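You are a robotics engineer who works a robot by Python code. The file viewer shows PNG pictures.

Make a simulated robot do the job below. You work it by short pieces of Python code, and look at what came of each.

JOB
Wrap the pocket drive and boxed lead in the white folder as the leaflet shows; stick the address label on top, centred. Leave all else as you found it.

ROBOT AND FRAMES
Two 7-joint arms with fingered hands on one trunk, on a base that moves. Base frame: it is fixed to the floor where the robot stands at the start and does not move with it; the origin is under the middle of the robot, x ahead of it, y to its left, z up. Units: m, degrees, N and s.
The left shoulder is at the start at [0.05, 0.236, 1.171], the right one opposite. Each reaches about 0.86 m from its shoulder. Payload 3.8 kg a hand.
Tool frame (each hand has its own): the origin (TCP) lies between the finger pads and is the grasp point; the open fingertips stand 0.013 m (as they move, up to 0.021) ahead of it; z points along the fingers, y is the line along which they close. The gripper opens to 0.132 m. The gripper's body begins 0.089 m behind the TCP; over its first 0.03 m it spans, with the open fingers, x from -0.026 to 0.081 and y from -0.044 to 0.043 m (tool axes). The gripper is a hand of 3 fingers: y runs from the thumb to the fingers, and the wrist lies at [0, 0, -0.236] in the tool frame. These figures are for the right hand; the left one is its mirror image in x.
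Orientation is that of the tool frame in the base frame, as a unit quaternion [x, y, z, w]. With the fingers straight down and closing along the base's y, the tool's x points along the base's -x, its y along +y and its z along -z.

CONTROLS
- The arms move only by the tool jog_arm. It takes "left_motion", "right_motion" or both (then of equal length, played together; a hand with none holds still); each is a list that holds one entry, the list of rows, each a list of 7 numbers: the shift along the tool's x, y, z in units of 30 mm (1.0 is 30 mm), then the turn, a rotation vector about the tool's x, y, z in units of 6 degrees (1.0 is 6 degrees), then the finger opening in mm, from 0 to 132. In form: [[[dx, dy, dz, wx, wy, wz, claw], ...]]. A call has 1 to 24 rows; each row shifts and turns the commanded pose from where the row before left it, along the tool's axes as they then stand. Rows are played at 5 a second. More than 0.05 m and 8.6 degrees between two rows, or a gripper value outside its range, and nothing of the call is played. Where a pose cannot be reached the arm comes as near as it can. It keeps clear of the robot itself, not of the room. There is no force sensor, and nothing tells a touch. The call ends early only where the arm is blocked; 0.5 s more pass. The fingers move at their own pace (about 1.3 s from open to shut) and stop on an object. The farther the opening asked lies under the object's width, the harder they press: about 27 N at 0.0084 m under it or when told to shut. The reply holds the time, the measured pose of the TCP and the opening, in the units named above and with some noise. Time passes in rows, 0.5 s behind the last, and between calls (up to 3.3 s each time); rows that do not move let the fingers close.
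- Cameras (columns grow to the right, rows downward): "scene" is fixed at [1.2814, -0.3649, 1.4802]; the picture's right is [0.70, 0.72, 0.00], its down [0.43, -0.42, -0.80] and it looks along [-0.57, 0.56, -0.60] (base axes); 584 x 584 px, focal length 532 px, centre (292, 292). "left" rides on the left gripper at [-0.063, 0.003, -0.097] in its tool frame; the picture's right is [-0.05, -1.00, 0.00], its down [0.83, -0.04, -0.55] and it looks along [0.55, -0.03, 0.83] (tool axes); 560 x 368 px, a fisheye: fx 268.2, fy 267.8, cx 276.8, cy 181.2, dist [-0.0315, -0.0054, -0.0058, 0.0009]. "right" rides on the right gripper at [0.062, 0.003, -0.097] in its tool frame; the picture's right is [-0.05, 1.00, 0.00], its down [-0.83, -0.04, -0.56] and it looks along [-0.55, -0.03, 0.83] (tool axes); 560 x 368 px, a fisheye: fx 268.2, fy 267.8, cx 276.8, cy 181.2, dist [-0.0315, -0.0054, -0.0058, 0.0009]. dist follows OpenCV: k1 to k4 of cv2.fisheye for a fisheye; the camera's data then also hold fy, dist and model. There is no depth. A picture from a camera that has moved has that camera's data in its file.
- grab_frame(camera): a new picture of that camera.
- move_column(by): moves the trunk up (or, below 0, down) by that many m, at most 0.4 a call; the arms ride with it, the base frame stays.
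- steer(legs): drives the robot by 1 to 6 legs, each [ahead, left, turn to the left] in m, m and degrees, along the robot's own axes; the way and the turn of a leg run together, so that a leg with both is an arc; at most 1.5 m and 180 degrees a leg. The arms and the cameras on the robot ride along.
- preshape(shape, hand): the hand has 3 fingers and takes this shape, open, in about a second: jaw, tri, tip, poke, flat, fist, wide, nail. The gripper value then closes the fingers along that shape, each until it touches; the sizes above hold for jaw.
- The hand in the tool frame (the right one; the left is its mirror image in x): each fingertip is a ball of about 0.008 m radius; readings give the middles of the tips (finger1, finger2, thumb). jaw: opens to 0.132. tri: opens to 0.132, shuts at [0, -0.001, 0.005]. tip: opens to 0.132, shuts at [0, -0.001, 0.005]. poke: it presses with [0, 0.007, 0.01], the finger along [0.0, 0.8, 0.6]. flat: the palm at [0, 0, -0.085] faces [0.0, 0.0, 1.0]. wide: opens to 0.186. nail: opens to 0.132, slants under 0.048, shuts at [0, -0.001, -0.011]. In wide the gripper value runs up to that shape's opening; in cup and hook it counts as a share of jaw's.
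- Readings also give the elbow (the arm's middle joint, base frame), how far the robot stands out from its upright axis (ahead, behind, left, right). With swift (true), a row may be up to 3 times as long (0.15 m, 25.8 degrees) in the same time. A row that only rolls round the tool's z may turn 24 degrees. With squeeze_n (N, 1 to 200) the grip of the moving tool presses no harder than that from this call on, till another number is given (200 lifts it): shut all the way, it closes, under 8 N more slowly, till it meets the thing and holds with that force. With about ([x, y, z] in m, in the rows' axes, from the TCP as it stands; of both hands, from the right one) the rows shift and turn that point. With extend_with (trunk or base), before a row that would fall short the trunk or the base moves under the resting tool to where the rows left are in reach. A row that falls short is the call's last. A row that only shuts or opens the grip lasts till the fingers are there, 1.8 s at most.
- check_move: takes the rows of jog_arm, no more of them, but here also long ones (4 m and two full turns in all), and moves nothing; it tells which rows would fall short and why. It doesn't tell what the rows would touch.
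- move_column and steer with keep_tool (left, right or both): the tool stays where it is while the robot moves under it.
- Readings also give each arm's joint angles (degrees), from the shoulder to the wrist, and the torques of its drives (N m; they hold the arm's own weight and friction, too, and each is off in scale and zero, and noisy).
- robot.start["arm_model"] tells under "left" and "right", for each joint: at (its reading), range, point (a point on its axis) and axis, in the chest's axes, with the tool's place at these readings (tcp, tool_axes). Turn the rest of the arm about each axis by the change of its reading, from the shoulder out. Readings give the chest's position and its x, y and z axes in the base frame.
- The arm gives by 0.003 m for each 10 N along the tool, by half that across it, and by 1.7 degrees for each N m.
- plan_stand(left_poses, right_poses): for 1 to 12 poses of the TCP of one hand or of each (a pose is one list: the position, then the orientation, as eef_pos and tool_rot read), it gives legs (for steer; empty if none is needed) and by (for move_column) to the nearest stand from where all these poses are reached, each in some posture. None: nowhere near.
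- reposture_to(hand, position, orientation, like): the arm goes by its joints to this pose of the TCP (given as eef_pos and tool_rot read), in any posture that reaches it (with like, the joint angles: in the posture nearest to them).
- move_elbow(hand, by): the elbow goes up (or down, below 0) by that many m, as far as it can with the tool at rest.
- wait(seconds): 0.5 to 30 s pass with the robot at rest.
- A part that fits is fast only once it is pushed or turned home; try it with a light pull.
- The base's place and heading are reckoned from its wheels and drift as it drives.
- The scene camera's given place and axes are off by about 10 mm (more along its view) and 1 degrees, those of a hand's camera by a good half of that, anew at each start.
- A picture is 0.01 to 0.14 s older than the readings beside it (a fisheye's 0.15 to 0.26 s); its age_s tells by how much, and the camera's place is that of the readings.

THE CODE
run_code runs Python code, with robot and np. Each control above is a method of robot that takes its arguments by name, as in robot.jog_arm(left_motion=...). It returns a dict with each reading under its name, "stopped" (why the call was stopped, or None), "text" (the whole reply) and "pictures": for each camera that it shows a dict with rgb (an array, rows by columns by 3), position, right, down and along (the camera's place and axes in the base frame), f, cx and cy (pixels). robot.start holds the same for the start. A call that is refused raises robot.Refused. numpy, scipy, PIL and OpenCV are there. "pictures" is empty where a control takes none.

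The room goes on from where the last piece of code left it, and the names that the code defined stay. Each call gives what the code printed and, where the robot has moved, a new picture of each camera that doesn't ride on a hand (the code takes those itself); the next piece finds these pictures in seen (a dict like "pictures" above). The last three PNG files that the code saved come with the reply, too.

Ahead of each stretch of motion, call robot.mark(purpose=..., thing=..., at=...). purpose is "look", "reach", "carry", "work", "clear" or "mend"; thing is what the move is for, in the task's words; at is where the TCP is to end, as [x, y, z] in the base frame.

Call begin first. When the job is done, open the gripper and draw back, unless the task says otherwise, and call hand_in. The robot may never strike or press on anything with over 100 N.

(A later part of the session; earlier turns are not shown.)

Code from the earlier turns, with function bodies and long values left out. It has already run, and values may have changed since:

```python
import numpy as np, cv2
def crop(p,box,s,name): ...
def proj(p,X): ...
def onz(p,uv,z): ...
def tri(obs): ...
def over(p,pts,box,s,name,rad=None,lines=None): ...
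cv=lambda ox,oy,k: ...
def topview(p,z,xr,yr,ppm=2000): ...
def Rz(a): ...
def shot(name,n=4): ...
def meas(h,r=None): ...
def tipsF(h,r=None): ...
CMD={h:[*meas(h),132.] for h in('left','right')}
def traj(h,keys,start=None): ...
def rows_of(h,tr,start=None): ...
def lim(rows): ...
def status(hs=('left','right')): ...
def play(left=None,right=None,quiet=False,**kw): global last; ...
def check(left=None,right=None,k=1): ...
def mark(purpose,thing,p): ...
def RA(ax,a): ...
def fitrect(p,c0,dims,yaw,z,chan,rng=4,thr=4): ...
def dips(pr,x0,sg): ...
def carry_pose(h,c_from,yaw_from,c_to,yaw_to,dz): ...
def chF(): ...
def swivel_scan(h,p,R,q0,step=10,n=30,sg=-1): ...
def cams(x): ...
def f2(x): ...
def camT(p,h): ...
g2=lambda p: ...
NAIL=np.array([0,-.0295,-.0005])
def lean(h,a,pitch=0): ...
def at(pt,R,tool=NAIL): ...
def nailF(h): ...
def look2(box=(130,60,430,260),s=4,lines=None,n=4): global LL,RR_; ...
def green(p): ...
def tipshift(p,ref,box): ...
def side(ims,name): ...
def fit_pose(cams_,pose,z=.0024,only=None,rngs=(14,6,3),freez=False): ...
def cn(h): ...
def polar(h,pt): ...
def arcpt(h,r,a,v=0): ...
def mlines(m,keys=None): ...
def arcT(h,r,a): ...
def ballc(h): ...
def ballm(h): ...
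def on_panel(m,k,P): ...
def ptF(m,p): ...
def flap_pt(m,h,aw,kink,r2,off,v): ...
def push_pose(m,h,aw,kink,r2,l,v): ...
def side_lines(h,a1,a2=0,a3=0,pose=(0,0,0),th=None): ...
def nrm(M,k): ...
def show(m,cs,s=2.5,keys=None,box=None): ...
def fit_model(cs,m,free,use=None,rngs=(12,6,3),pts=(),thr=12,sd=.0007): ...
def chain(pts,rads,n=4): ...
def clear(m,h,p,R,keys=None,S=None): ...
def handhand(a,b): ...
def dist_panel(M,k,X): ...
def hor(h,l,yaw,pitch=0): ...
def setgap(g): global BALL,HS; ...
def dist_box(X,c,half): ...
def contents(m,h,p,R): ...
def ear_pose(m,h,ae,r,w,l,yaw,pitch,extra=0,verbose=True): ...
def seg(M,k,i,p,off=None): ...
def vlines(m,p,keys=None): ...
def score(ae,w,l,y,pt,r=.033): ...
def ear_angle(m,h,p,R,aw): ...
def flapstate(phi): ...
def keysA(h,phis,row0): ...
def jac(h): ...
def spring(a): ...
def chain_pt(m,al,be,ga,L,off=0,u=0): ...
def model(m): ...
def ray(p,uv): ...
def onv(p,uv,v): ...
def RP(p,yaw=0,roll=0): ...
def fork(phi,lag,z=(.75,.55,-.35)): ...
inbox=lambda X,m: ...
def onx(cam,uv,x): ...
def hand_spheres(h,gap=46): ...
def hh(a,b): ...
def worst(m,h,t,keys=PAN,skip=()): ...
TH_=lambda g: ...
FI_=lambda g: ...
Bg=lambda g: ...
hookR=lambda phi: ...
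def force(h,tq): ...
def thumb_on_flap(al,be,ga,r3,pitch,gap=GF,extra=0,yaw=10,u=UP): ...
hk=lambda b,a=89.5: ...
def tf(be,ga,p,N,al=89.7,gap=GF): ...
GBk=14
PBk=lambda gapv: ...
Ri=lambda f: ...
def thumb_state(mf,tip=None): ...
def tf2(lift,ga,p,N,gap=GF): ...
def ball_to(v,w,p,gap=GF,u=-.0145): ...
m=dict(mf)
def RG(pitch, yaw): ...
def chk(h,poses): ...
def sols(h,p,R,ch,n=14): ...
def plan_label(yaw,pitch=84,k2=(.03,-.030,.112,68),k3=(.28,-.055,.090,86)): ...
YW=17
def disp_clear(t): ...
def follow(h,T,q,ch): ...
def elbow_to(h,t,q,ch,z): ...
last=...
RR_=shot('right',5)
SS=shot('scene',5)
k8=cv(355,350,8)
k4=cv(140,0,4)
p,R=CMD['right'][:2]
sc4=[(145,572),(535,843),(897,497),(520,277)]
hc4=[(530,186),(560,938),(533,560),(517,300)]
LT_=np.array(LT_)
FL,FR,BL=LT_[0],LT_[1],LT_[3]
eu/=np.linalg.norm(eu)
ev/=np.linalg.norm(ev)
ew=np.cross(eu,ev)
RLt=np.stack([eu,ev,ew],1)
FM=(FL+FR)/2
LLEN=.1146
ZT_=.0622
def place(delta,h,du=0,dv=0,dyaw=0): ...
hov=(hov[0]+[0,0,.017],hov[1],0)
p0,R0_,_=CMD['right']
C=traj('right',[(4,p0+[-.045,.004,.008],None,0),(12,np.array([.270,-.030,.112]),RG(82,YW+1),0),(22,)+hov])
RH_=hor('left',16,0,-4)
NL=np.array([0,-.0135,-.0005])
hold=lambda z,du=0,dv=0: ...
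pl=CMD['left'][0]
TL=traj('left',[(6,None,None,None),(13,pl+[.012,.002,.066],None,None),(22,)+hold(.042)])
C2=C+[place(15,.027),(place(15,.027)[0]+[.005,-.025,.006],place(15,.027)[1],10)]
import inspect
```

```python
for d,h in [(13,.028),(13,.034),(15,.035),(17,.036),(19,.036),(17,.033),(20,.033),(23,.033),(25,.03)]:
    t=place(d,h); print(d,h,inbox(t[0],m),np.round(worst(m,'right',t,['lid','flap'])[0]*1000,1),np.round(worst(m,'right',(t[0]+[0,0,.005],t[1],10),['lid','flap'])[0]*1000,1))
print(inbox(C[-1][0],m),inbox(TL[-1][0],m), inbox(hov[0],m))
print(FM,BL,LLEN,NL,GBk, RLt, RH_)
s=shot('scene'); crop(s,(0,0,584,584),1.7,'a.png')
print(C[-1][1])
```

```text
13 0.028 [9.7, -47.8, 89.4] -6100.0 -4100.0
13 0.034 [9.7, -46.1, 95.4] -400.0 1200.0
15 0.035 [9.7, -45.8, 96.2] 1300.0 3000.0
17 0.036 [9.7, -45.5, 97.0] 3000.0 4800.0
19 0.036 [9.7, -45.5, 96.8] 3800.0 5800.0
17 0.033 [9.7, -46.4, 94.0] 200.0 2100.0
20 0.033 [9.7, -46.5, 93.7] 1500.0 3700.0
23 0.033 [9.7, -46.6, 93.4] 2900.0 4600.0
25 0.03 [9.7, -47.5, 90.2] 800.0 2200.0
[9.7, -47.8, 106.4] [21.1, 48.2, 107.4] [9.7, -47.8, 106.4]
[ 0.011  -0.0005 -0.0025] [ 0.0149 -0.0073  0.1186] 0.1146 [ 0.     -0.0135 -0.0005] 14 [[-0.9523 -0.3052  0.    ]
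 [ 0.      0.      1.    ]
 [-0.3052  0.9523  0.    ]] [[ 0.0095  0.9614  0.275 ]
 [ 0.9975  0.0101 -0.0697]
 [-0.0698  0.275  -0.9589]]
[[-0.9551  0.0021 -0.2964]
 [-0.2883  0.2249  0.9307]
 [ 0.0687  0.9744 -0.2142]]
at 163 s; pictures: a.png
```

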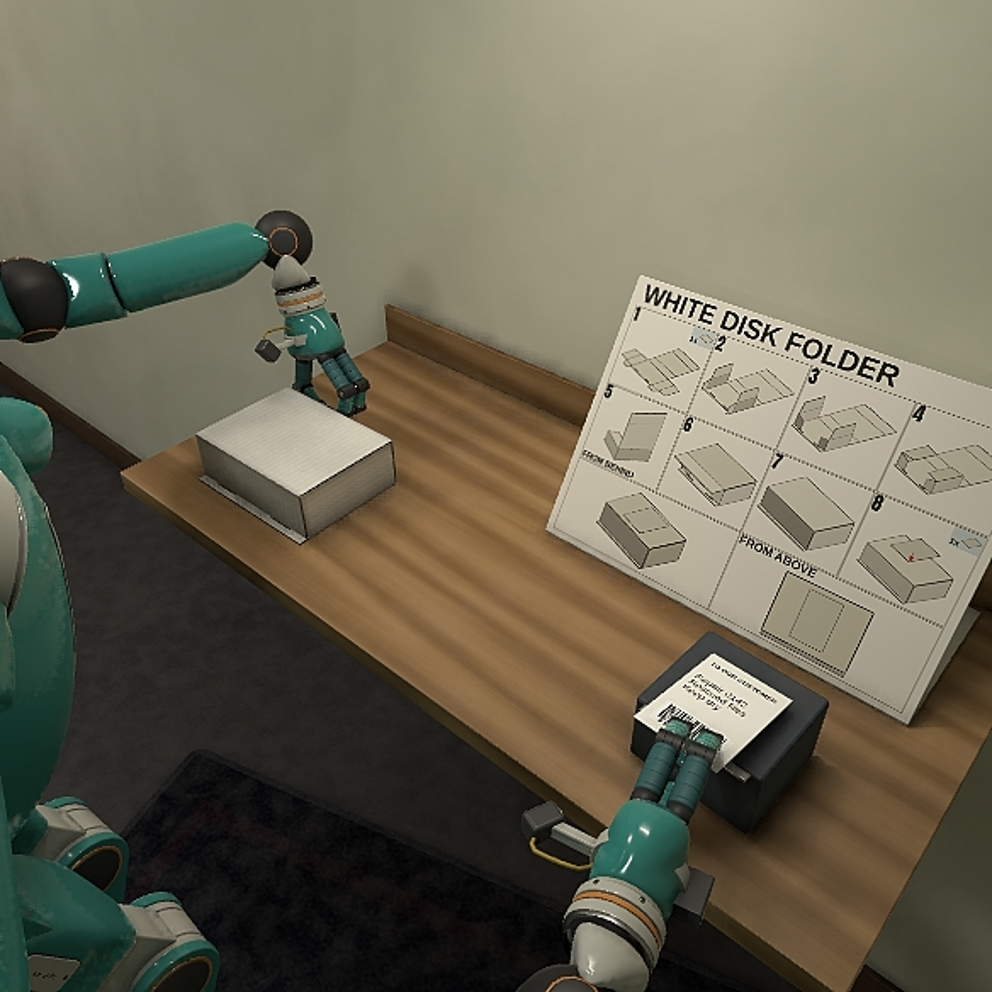

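```python
mark('carry','address label',C[-1][0])
play(TL,C)
s=shot('scene'); l=shot('left'); r=shot('right')
crop(s,(80,130,330,380),4,'a.png'); crop(g2(l),(0,0,560,368),2,'b.png'); crop(g2(r),(0,0,560,368),2,'c.png')
```

```text
["left joints allow a turn about the tool's z of: [140.0, -210.0]", "right joints allow a turn about the tool's z of: [80.0, -350.0]"]
t 167.8 chest [   8. -444.  357.]
left TCP [-23.7  72.8 107.8] err [-1.7  0.4  0.4] [ 0.  -0.1  0. ] gap 0.0137 q [73.4, 29.4, -34.6, 82.1, 71.4, -102.2, -34.5] elb [-292. -107.  234.]
    tips [[-12.1, 61.6, 123.3], [-12.4, 85.6, 120.7], [-42.4, 73.7, 114.6]] tq [11.74, 6.12, 4.85, 1.84, 0.18, 0.17, -0.15]
right TCP [-34.2 -22.6 107.5] err [0.1 0.9 1.1] [ 0.3 -0.1 -0.3] gap 0.0001 q [28.1, 14.5, -57.5, 124.7, -40.9, -67.4, 56.5] elb [ 295. -331.   43.]
    tips [[-48.0, -20.5, 112.2], [-23.4, -13.6, 110.2], [-35.4, -21.1, 98.8]] tq [5.52, -2.84, 1.24, 6.55, -0.28, 0.7, -0.12]
at 168 s; pictures: scene, a.png, b.png, c.png
```

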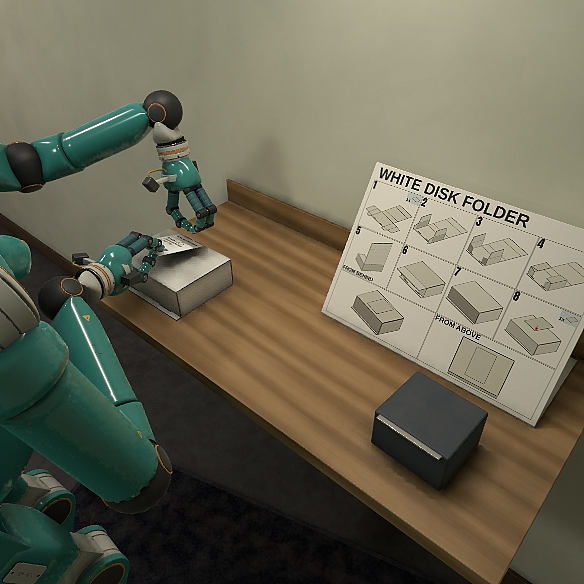

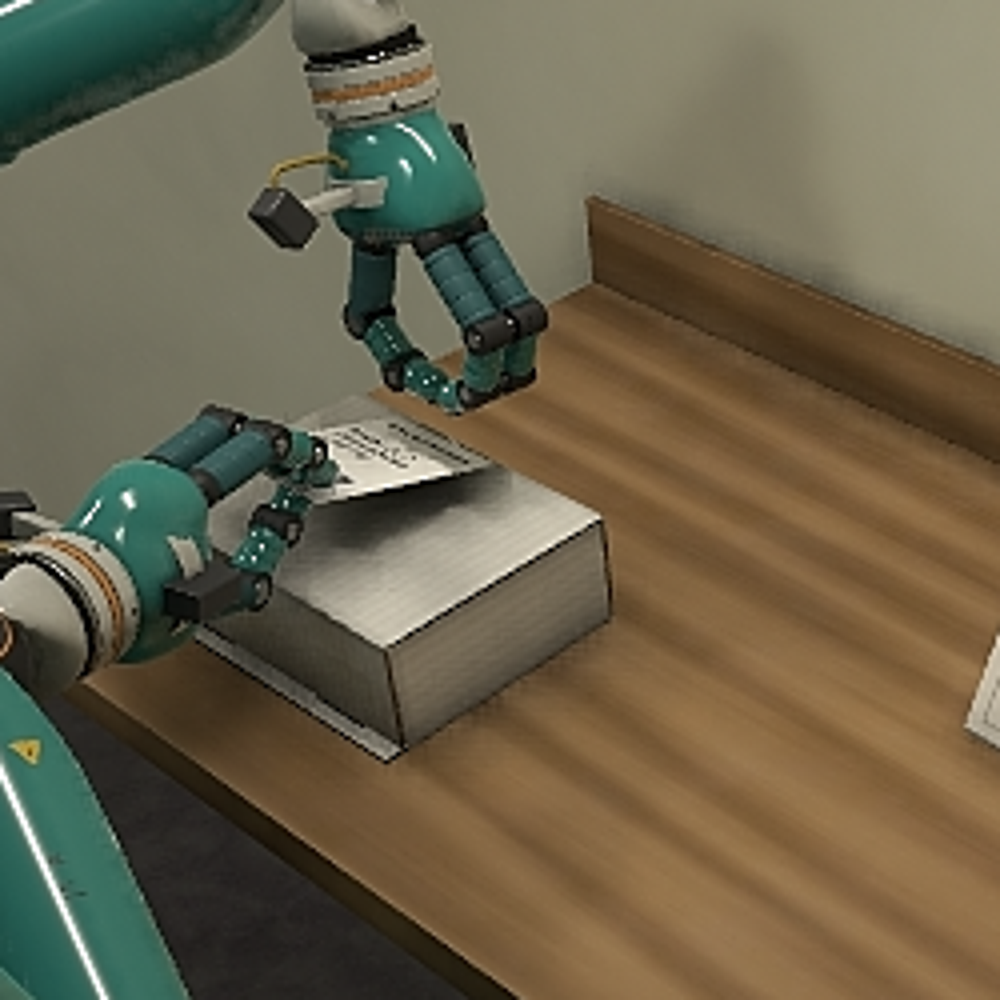

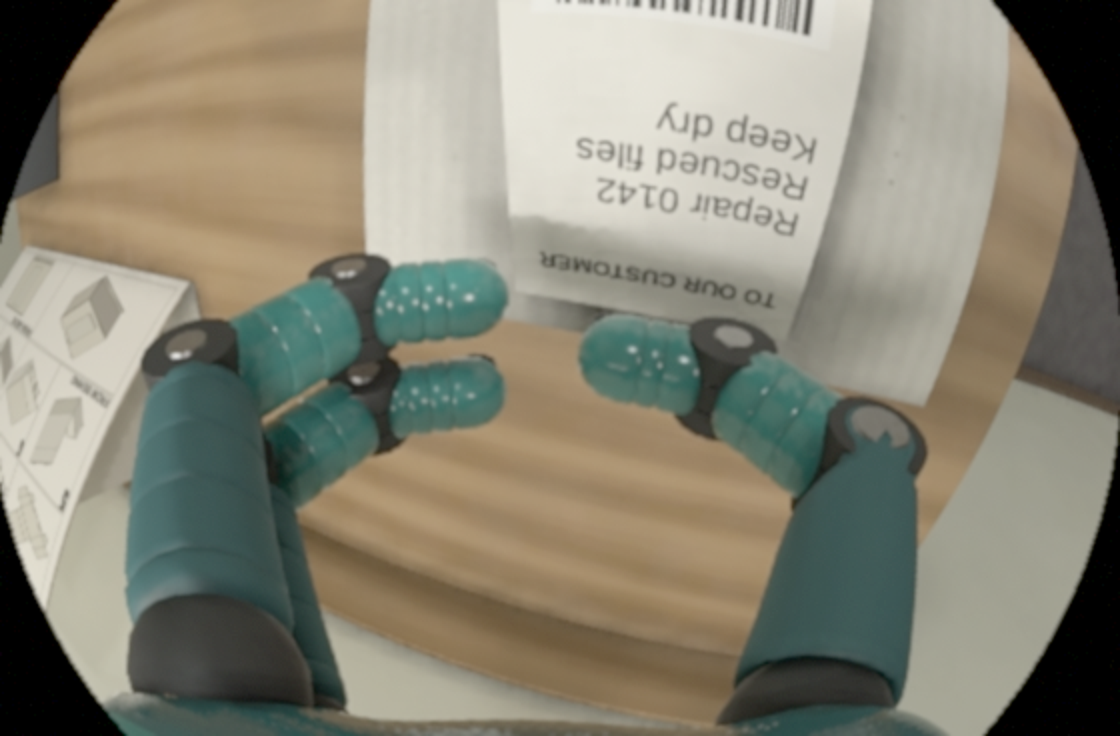

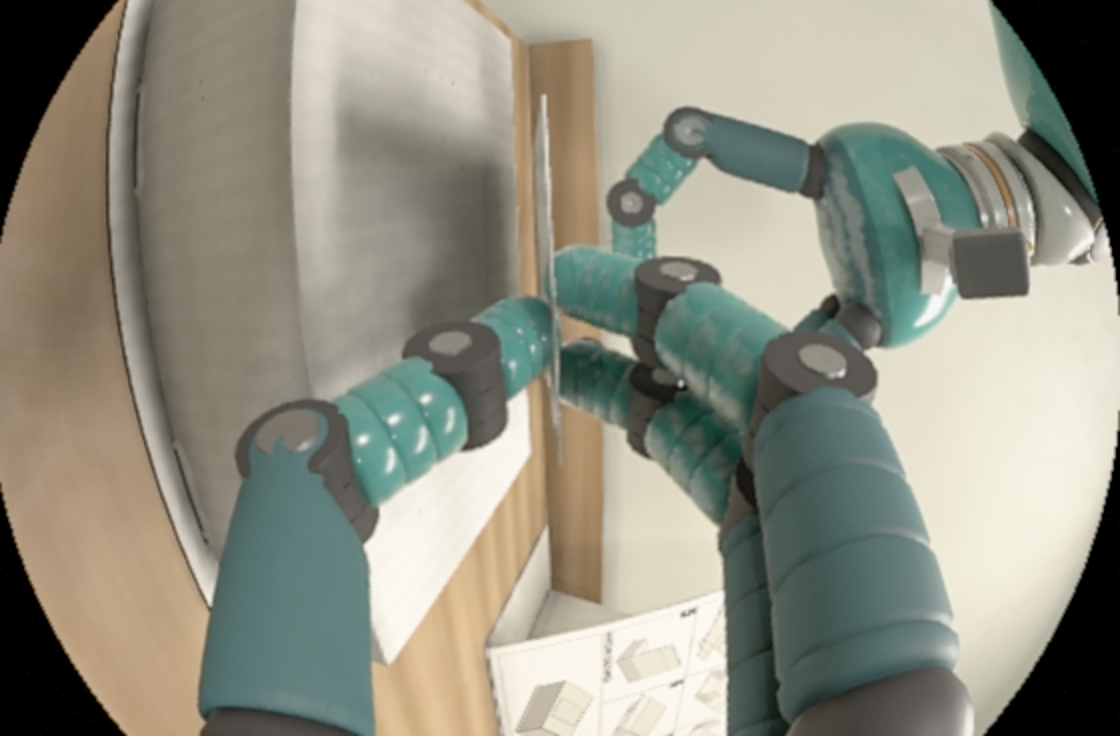

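```python
pr,Rr=meas('right')[:2]
pr,Rr=CMD['right'][0],CMD['right'][1]
cn=np.array([[48,-.5,9.4],[-26,-.4,-14.4],[-59,-7.3,94.8],[14.9,-7.3,118.6]])/1000
LC=cn@Rr.T+pr; print(inbox(LC,m))
lid=ptF(m,[[-.097,-.072,ZT_],[.097,-.072,ZT_],[.097,.072,ZT_],[-.097,.072,ZT_],[-.097,-.072,ZT_]])
lines=[np.r_[LC,LC[:1]],lid]
over(g2(l),None,(140,0,540,230),3,'a.png',lines=lines)
over(s,None,(120,215,250,330),8,'b.png',lines=lines)
over(g2(r),None,(100,0,360,368),3,'c.png',lines=lines)
```

```text
[[-38.9, -53.4, 107.1], [38.9, -53.5, 107.3], [37.0, 56.1, 74.9], [-40.7, 56.2, 74.9]]
at 168 s; pictures: a.png, b.png, c.png
```

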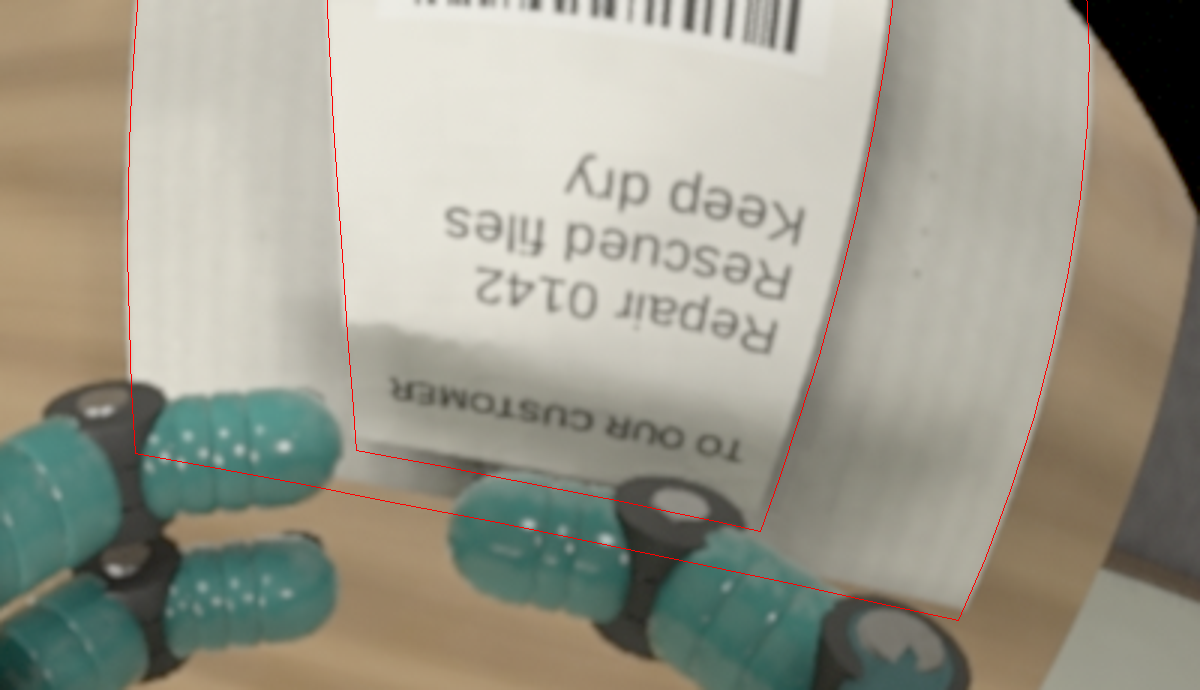

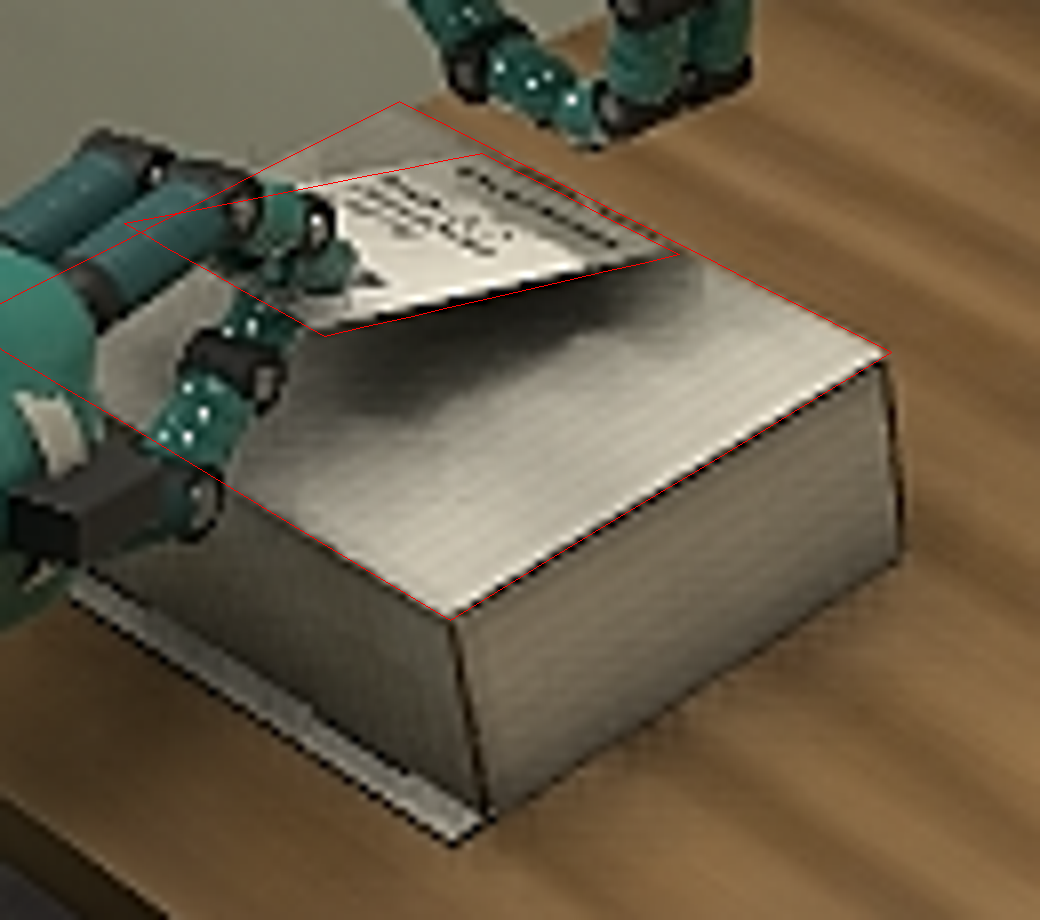

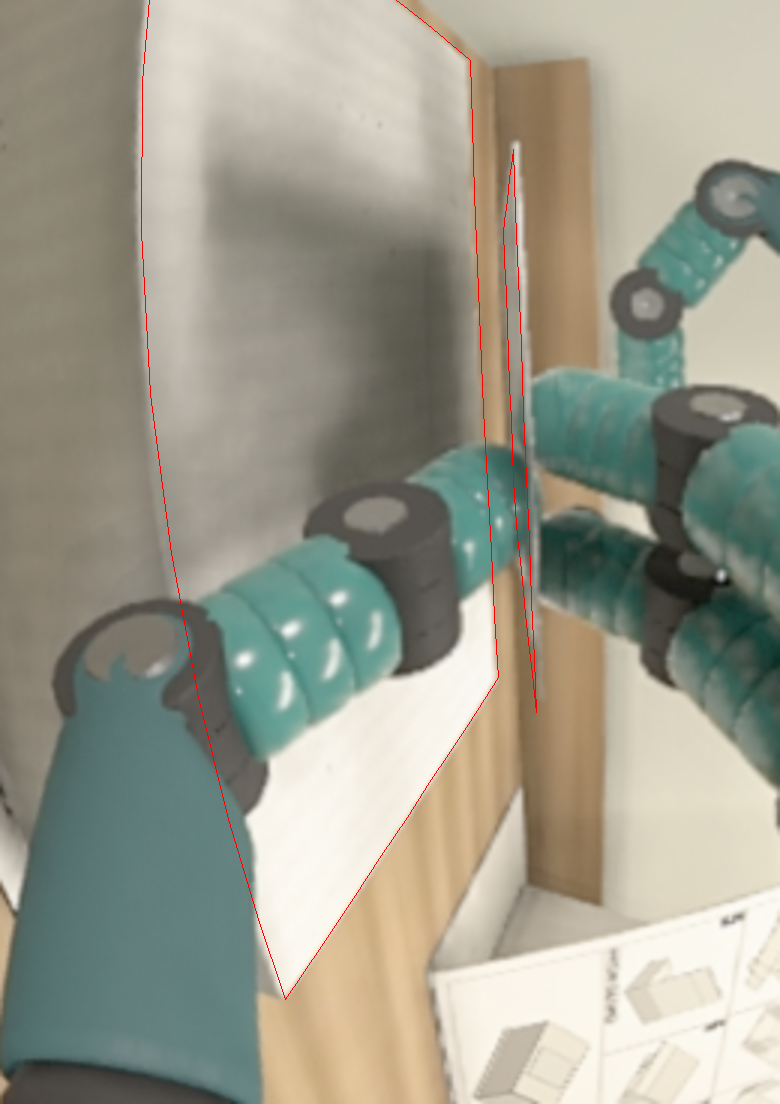

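```python
PL=place(16.5,.036,du=.0003,dyaw=-.6)
LC=cn@PL[1].T+PL[0]; print(inbox(LC,m), worst(m,'right',PL,['lid','flap']))
tR=traj('right',[(5,)+PL,(8,None,None,None)])
tL=traj('left',[(5,)+hold(.009),(8,)+hold(-.0015)])
print(min(worst(m,'right',t,['lid','flap'])[0] for t in tR), [np.round(hh(a,b),1) if not isinstance(hh(a,b),tuple) else hh(a,b) for a,b in zip(tL[::3],tR[::3])])
check(tL,tR)
```

```text
[[-38.6, -50.7, 98.1], [39.2, -51.5, 98.3], [38.4, 55.9, 59.3], [-39.2, 56.8, 59.2]] (2.8, 'lid', 5)
2.8 [(60.9, (12, 24)), (46.5, (45, 17)), (36.4, (45, 16))]
left 8 (np.float64(8.1), np.float64(0.0))
right 8 (np.float64(2.6), np.float64(1.0))
every row is in reach
left fingertips at the last pose, as now bent (base frame): [[0.49, 0.133, 0.882], [0.488, 0.156, 0.879], [0.459, 0.14, 0.873]]
right fingertips at the last pose, as now bent (base frame): [[0.466, 0.049, 0.905], [0.488, 0.058, 0.902], [0.478, 0.048, 0.891]]
at 168 s; pictures: scene
```

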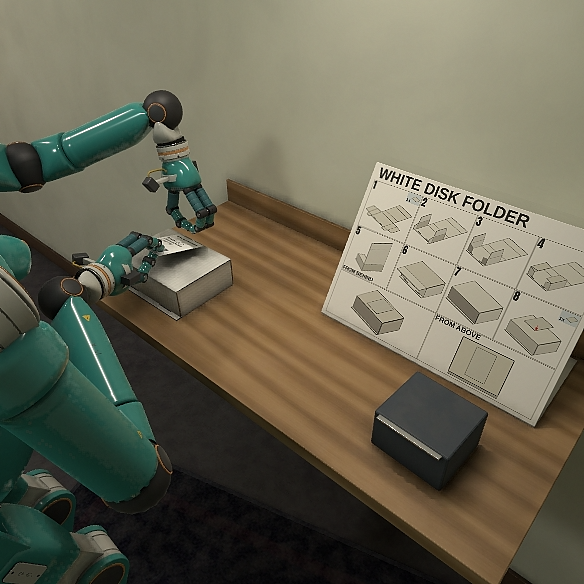

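```python
tqL=np.array(last['left_joint torques']); tqR=np.array(last['right_joint torques'])
PL=place(16.5,.0355,du=.0003,dyaw=-.6)
tR=traj('right',[(5,)+PL,(8,None,None,None)])
mark('carry','address label',PL[0])
play(tL,tR)
print(force('left',tqL),force('right',tqR))
s=shot('scene'); l=shot('left'); r=shot('right')
tgt=ptF(m,[[-.0389,-.0573,ZT_+.001],[.0389,-.0573,ZT_+.001],[.0389,.0573,ZT_+.001],[-.0389,.0573,ZT_+.001],[-.0389,-.0573,ZT_+.001]])
lines=[tgt,lid]
over(g2(l),None,(0,0,560,368),2,'a.png',lines=lines)
over(s,None,(120,215,250,330),8,'b.png',lines=lines)
over(g2(r),None,(100,0,400,368),3,'c.png')
```

```text
["left joints allow a turn about the tool's z of: [130.0, -220.0]", "right joints allow a turn about the tool's z of: [70.0, -360.0]"]
t 169.9 chest [   8. -445.  357.]
left TCP [-22.8  73.5  67.6] err [-0.8  1.1  3.7] [ 0.3  0.4 -0. ] gap 0.0136 q [70.4, 28.5, -36.7, 80.5, 68.4, -98.5, -36.8] elb [-295. -114.  217.]
    tips [[-11.1, 62.2, 83.0], [-11.4, 86.2, 80.4], [-40.9, 73.9, 76.4]] tq [8.79, 4.36, 1.59, 0.87, 0.21, -0.11, -0.04]
right TCP [-34.4 -21.2  98. ] err [-0.5  0.3  1.5] [ 0.  -0.1 -0. ] gap 0.0001 q [28.0, 13.7, -56.2, 124.4, -37.2, -69.2, 55.4] elb [ 292. -333.   41.]
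    tips [[-48.2, -18.7, 102.5], [-23.6, -12.1, 100.1], [-35.7, -20.3, 89.2]] tq [5.26, -2.3, 1.32, 7.35, -0.43, 0.76, -0.11]
[ 1.5 -1.4 -8. ] [ 1.  -1.9  1.3]
at 170 s; pictures: scene, a.png, b.png, c.png
```

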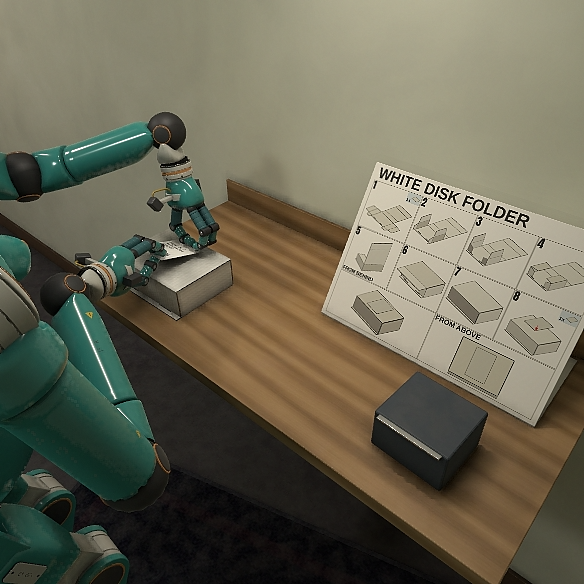

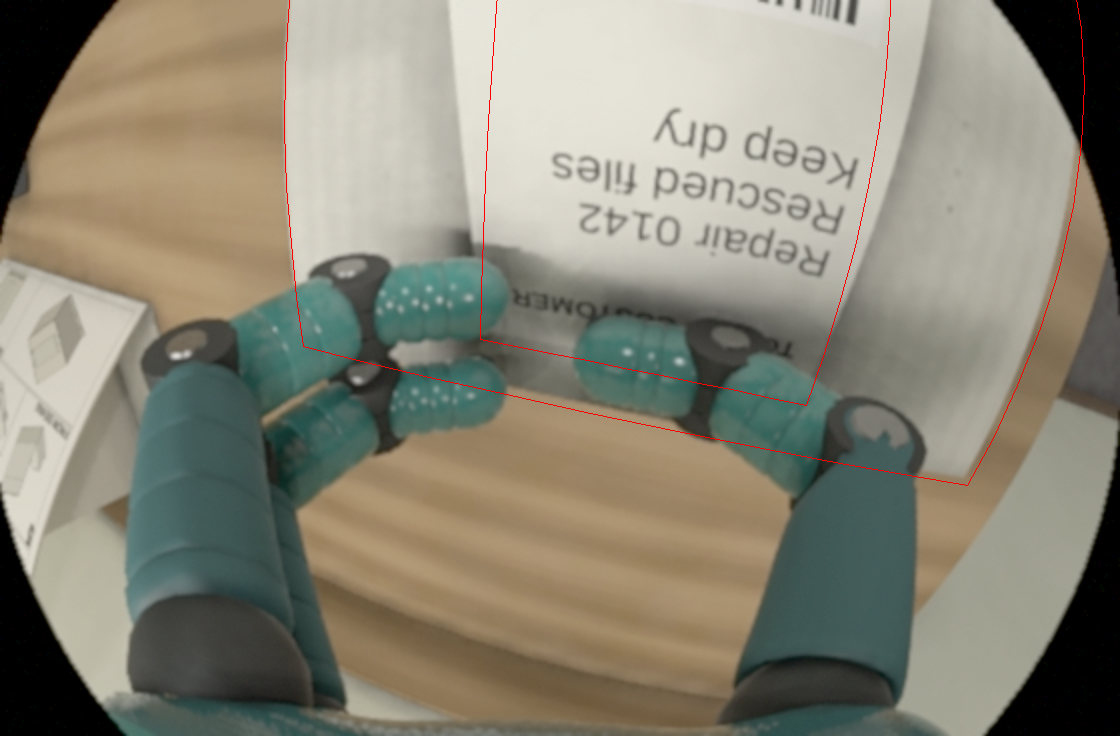

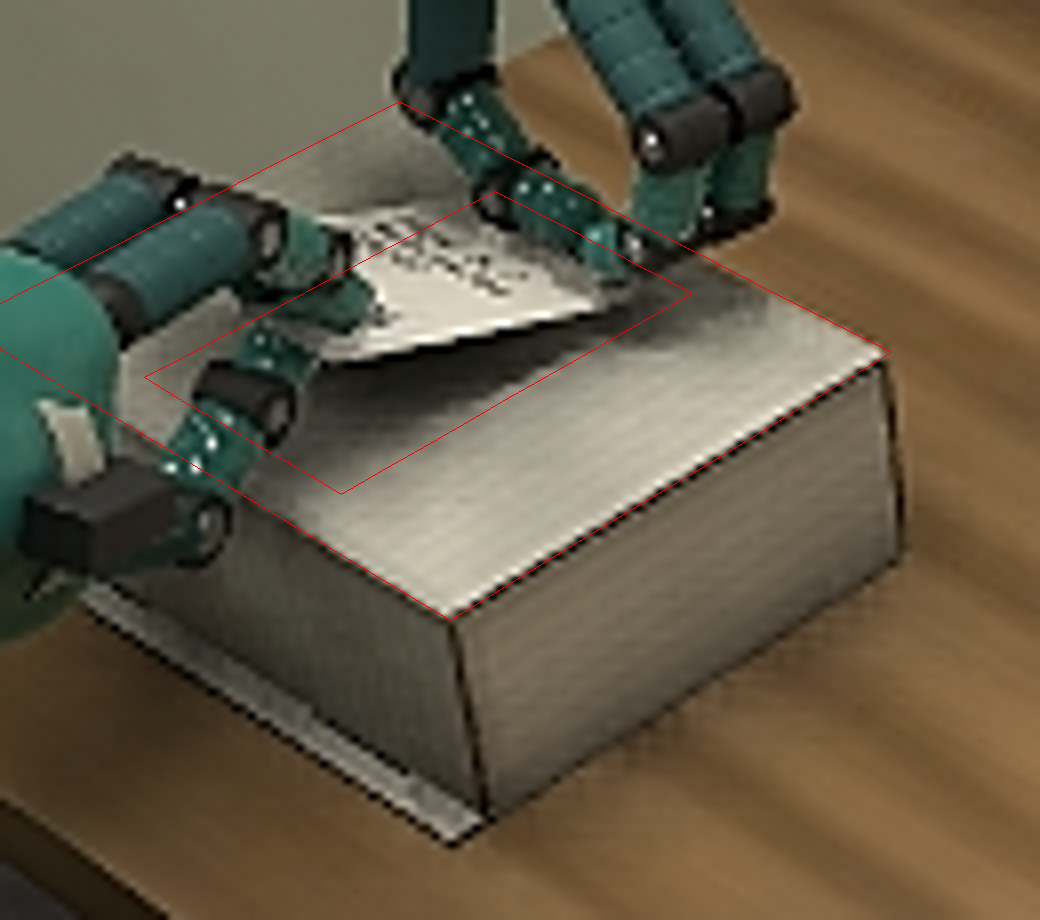

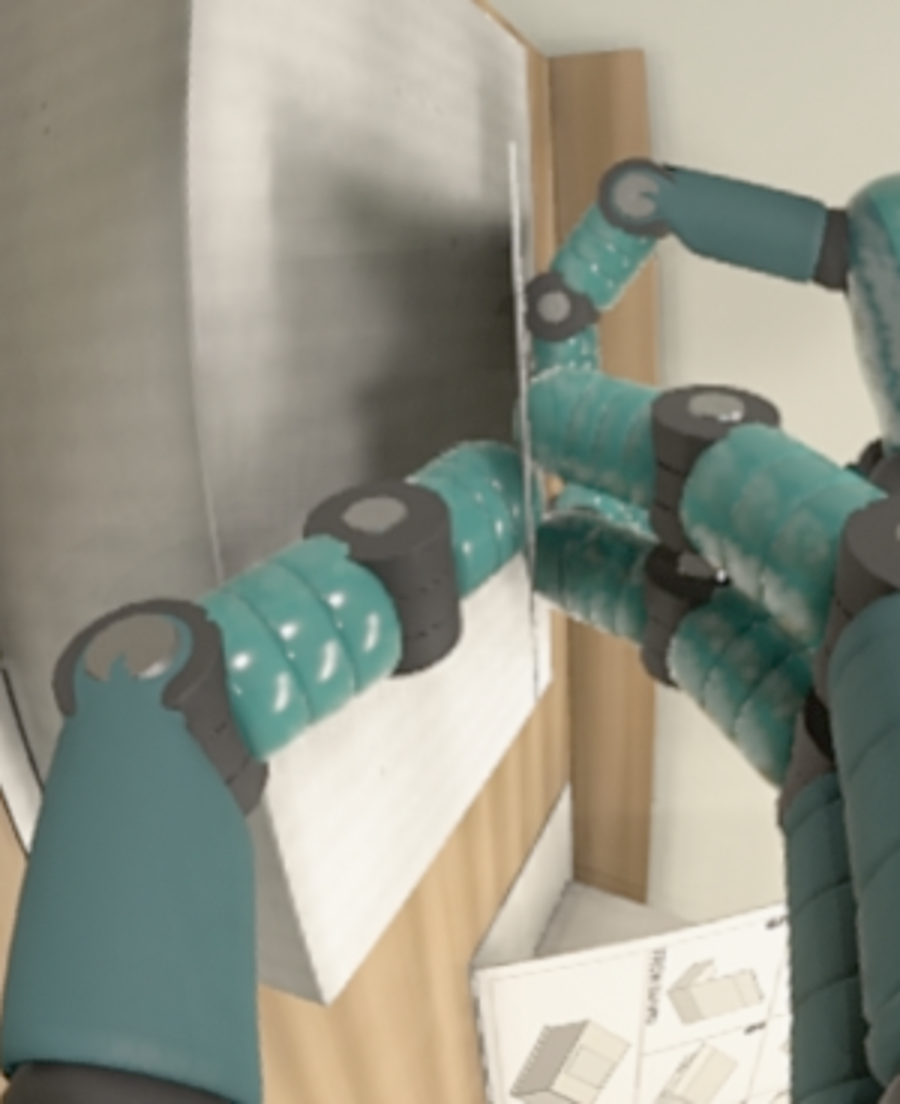

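```python
p0,R0r=PL[0],PL[1]
back=Rz(m['yaw'])@np.array([0,-1,0.])
tR=traj('right',[(3,p0+[0,0,.0045],R0r,12),(8,p0+[0,0,.004]+back*.042,R0r,12)])
print([worst(m,'right',t,['lid','flap'])[0] for t in tR], np.round(chF if not callable(chF) else 0))
check(None,tR)
```

```text
[2.6, 2.9, 3.1, 4.0, 6.7, 11.9, 16.5, 19.6] 0
right 8 (np.float64(11.9), np.float64(0.0))
every row is in reach
right fingertips at the last pose, as now bent (base frame): [[0.471, 0.007, 0.909], [0.493, 0.016, 0.906], [0.483, 0.006, 0.895]]
at 170 s; pictures: scene
```

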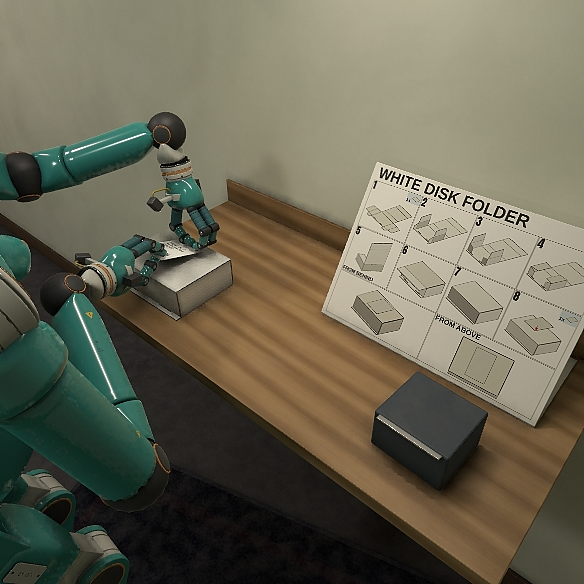

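```python
mark('clear','address label',tR[-1][0])
play(None,tR)
print(force('left',tqL))
s=shot('scene'); l=shot('left'); r=shot('right')
over(g2(l),None,(0,0,560,368),2,'a.png',lines=lines)
over(s,None,(120,215,250,330),8,'b.png',lines=lines)
over(g2(r),None,(100,0,400,368),3,'c.png')
```

```text
["right joints allow a turn about the tool's z of: [40.0, -300.0]"]
t 171.9 chest [   8. -445.  357.]
right TCP [-34.9 -62.8 102.9] err [-0.6  0.7  2.4] [ 0.1  0.  -0.2] gap 0.0123 q [24.0, 13.3, -61.3, 129.3, -42.8, -72.6, 54.6] elb [ 294. -358.   34.]
    tips [[-47.6, -58.4, 115.6], [-25.2, -50.9, 113.4], [-35.8, -64.1, 86.4]] tq [3.91, -3.17, 0.59, 6.65, -0.39, 0.68, -0.06]
[ 0.1 -0.1 -5.1]
at 172 s; pictures: scene, a.png, b.png, c.png
```

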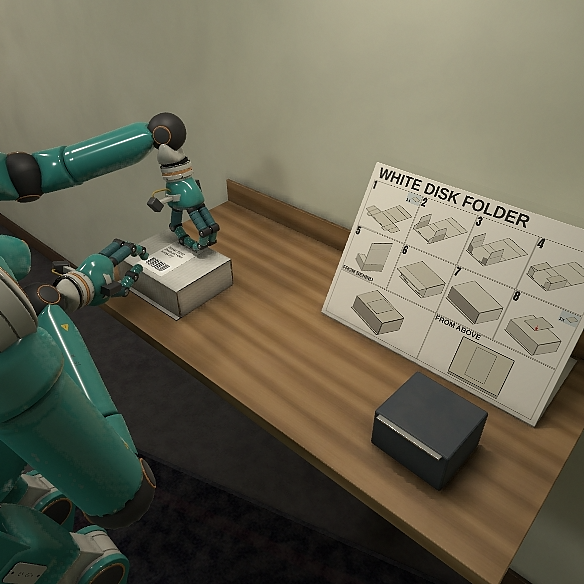

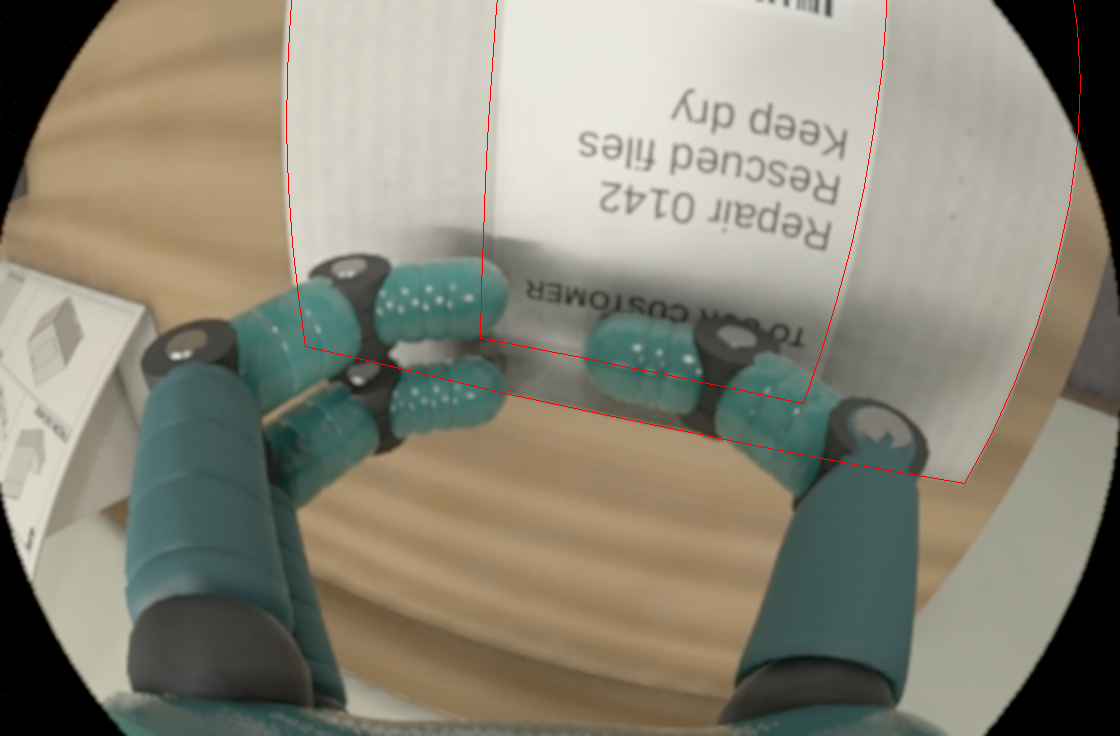

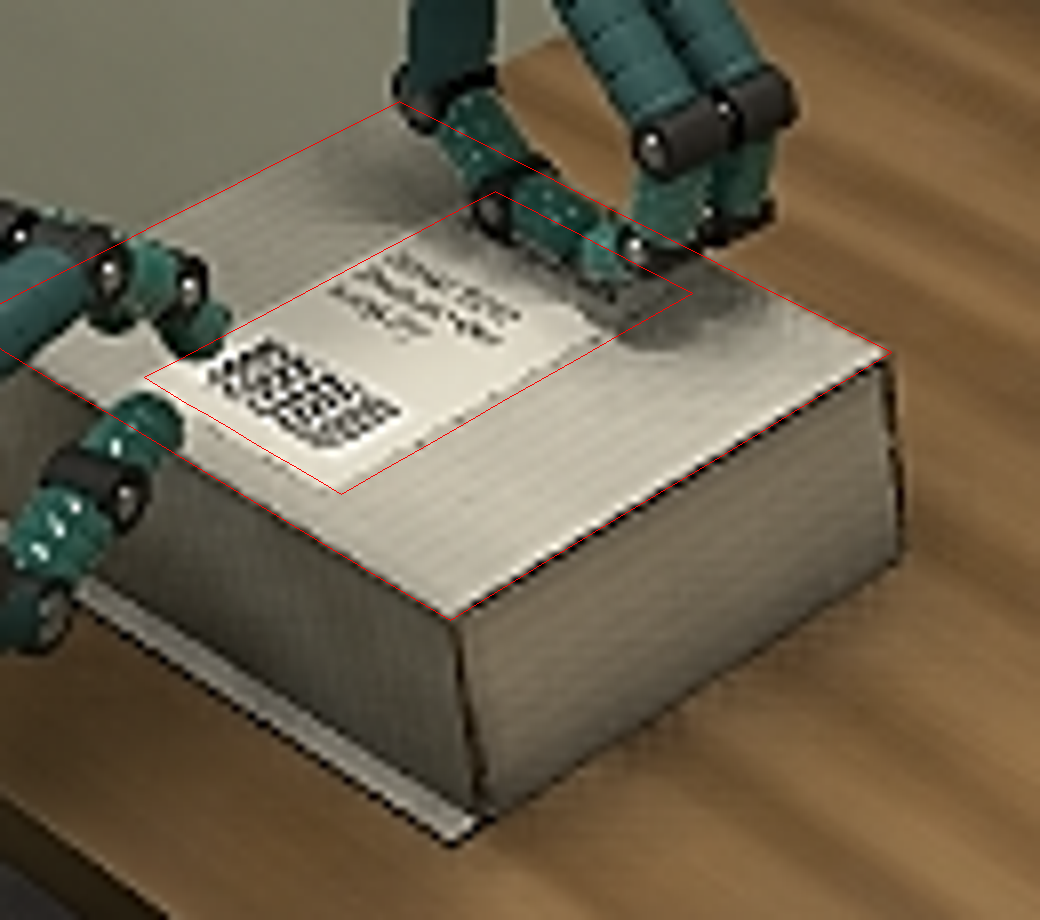

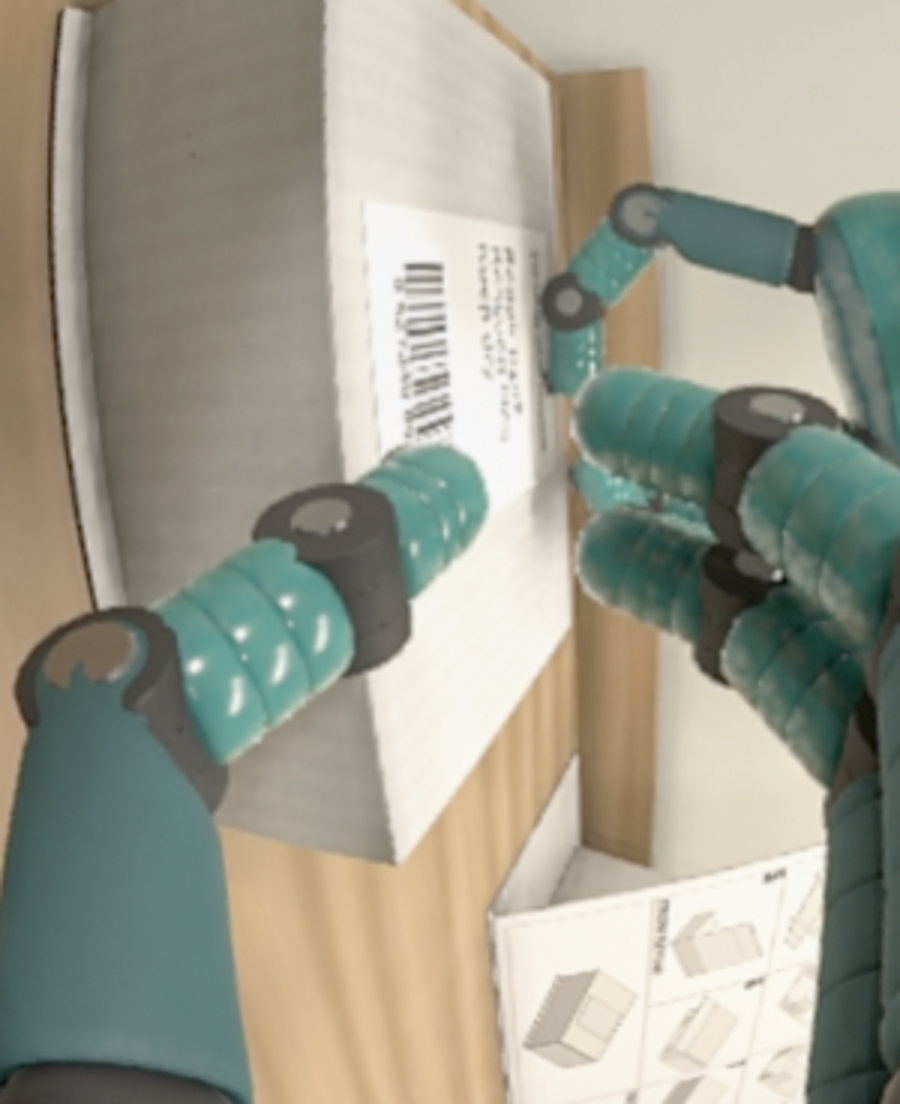

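```python
for g in (14,30,40,46,52):
    S=hand_spheres('left',g); low=S[:,2]+S[:,3]; i=np.argsort(-low)[:5]; print(g,np.round(np.c_[S[i],low[i]]*1000,1).tolist())
RU=hor('left',0,0,0); print(np.round(RU,3))
print(NAIL)
print(robot.start['arm_model']['left'] if False else [j['range'] for j in robot.start['arm_model']['left']['joints']] if 'joints' in robot.start['arm_model']['left'] else robot.start['arm_model']['left'].keys())
```

```text
14 [[-12.0, 14.0, -11.0, 7.5, -3.5], [12.0, 14.0, -11.0, 7.5, -3.5], [-0.0, -17.0, -12.0, 8.0, -4.0], [-0.0, -21.7, -13.9, 8.4, -5.5], [12.0, 19.4, -13.5, 7.9, -5.6]]
30 [[-12.0, 22.0, -11.0, 7.5, -3.5], [12.0, 22.0, -11.0, 7.5, -3.5], [-0.0, -25.0, -12.0, 8.0, -4.0], [-0.0, -29.7, -13.9, 8.4, -5.5], [12.0, 27.4, -13.5, 7.9, -5.6]]
40 [[-12.0, 27.0, -11.0, 7.5, -3.5], [12.0, 27.0, -11.0, 7.5, -3.5], [-0.0, -30.0, -12.0, 8.0, -4.0], [-0.0, -34.7, -13.9, 8.4, -5.5], [12.0, 32.4, -13.5, 7.9, -5.6]]
46 [[-12.0, 30.0, -11.0, 7.5, -3.5], [12.0, 30.0, -11.0, 7.5, -3.5], [-0.0, -33.0, -12.0, 8.0, -4.0], [-0.0, -37.7, -13.9, 8.4, -5.5], [12.0, 35.4, -13.5, 7.9, -5.6]]
52 [[-12.0, 33.0, -11.0, 7.5, -3.5], [12.0, 33.0, -11.0, 7.5, -3.5], [-0.0, -36.0, -12.0, 8.0, -4.0], [-0.0, -40.7, -13.9, 8.4, -5.5], [12.0, 38.4, -13.5, 7.9, -5.6]]
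[[ 0.01  1.    0.  ]
 [ 1.   -0.01  0.  ]
 [ 0.    0.   -1.  ]]
[ 0.     -0.0295 -0.0005]
dict_keys(['at', 'range', 'point', 'axis', 'slides', 'tcp', 'tool_axes'])
at 172 s; pictures: none, as the robot has not moved
```

```python
GP=30
pat=lambda v,z:(at(ptF(m,[0,v,ZT_+z]),RU,np.array([0,0,-.0005])),RU,GP)
h1=hold(.008)
tL=traj('left',[(2,)+h1,(6,)+pat(.018,.009),(8,)+pat(.018,-.004),(10,None,None,None)])
Rr0=CMD['right'][1]
tR=traj('right',[(10,np.array([.17,-.095,.150]),Rr0,70)])
print([worst(m,'left',t,['lid'])[0] for t in tL]); print([worst(m,'right',t,['lid','flap'])[0] for t in tR]); print([hh(a,b)[0] for a,b in zip(tL,tR)])
print([inbox(t[0],m) for t in tL])
check(tL,tR)
def pats(v0,v1): return [(2,)+pat(v0,.007),(4,)+pat(v1,.007),(6,)+pat(v1,-.004),(8,None,None,None)]
t2=traj('left',pats(.018,-.012),start=tL[-1]); t3=traj('left',pats(-.012,-.042),start=t2[-1])
print(robot.check_move(left_motion=[rows_of('left',[tL[-1],t2[-1],t3[-1]])])['text'])
print([inbox(t[0],m) for t in t2])
```

```text
[5.2, 9.5, 9.9, 10.9, 11.9, 11.2, 4.4, -1.8, -1.8, -1.8]
[21.7, 25.2, 29.9, 35.4, 44.4, 63.7, 85.7, 91.2, 93.3, 94.3]
[65.9, 69.8, 72.1, 76.4, 88.6, 110.1, 134.9, 157.2, 173.2, 180.4]
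[[21.1, 48.2, 69.2], [21.1, 48.2, 73.4], [17.8, 43.5, 73.3], [10.6, 33.1, 72.7], [3.3, 22.7, 71.9], [0.0, 18.0, 70.7], [0.0, 18.0, 63.9], [0.0, 18.0, 57.7], [0.0, 18.0, 57.7], [0.0, 18.0, 57.7]]
left 10 (np.float64(12.7), np.float64(5.7))
right 10 (np.float64(29.3), np.float64(0.0))
right hand would fall short: row 5, 6, 7, 8, 9, 10 (row 5: joint 4 at its end (1 is at the shoulder); short by 0.017 m and 0.0 degrees; the last pose is in reach with the trunk moved by -0.4 m; with extend_with the robot looks for a place from which the rows are in reach)
left fingertips at the last pose, as now bent (base frame): [[0.477, 0.099, 0.871], [0.474, 0.123, 0.87], [0.443, 0.108, 0.871]]
right fingertips at the last pose, as now bent (base frame): [[0.677, 0.003, 0.965], [0.699, 0.013, 0.963], [0.689, -0.001, 0.938]]
every row is in reach
left fingertips at the last pose, as now bent (base frame): [[0.484, 0.04, 0.871], [0.481, 0.064, 0.87], [0.451, 0.048, 0.871]]
[[0.0, 18.0, 63.8], [0.0, 18.0, 68.7], [0.0, 3.0, 68.7], [-0.0, -12.0, 68.7], [-0.0, -12.0, 63.2], [-0.0, -12.0, 57.7], [-0.0, -12.0, 57.7], [-0.0, -12.0, 57.7]]
at 172 s; pictures: scene
```

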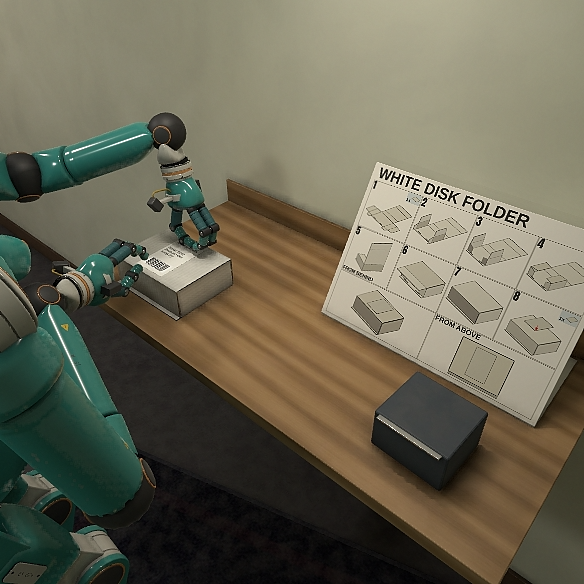

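```python
for p,dy in [([.15,-.055,.125],20),([.17,-.06,.125],30),([.19,-.04,.13],30),([.2,-.03,.13],20)]:
    tR=traj('right',[(10,np.array(p),Rz(dy)@Rr0,70)])
    print(p,dy,[worst(m,'right',t,['lid','flap','Rw'])[0] for t in tR],min(hh(a,b)[0] for a,b in zip(tL,tR)))
    check(None,tR)
```

```text
[0.15, -0.055, 0.125] 20 [19.4, 19.1, 18.7, 18.2, 19.0, 34.3, 54.7, 69.0, 69.2, 69.3] 64.9
right 10 (np.float64(25.7), np.float64(2.8))
every row is in reach
right fingertips at the last pose, as now bent (base frame): [[0.652, 0.036, 0.94], [0.669, 0.052, 0.938], [0.665, 0.036, 0.913]]
[0.17, -0.06, 0.125] 30 [19.6, 19.5, 19.5, 19.4, 25.4, 47.0, 68.8, 69.0, 69.2, 69.3] 65.4
right 10 (np.float64(28.4), np.float64(4.2))
every row is in reach
right fingertips at the last pose, as now bent (base frame): [[0.673, 0.031, 0.94], [0.687, 0.05, 0.938], [0.685, 0.033, 0.913]]
[0.19, -0.04, 0.13] 30 [19.1, 18.4, 17.5, 16.7, 30.0, 57.2, 72.7, 73.4, 74.0, 74.3] 64.5
right 10 (np.float64(31.4), np.float64(4.2))
every row is in reach
right fingertips at the last pose, as now bent (base frame): [[0.69, 0.053, 0.945], [0.705, 0.072, 0.943], [0.703, 0.056, 0.917]]
[0.2, -0.03, 0.13] 20 [18.8, 17.6, 16.3, 15.3, 33.0, 62.4, 72.7, 73.4, 74.0, 74.3] 64.1
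right 10 (np.float64(32.9), np.float64(2.8))
every row is in reach
right fingertips at the last pose, as now bent (base frame): [[0.698, 0.067, 0.945], [0.716, 0.083, 0.943], [0.711, 0.067, 0.918]]
at 172 s; pictures: scene
```

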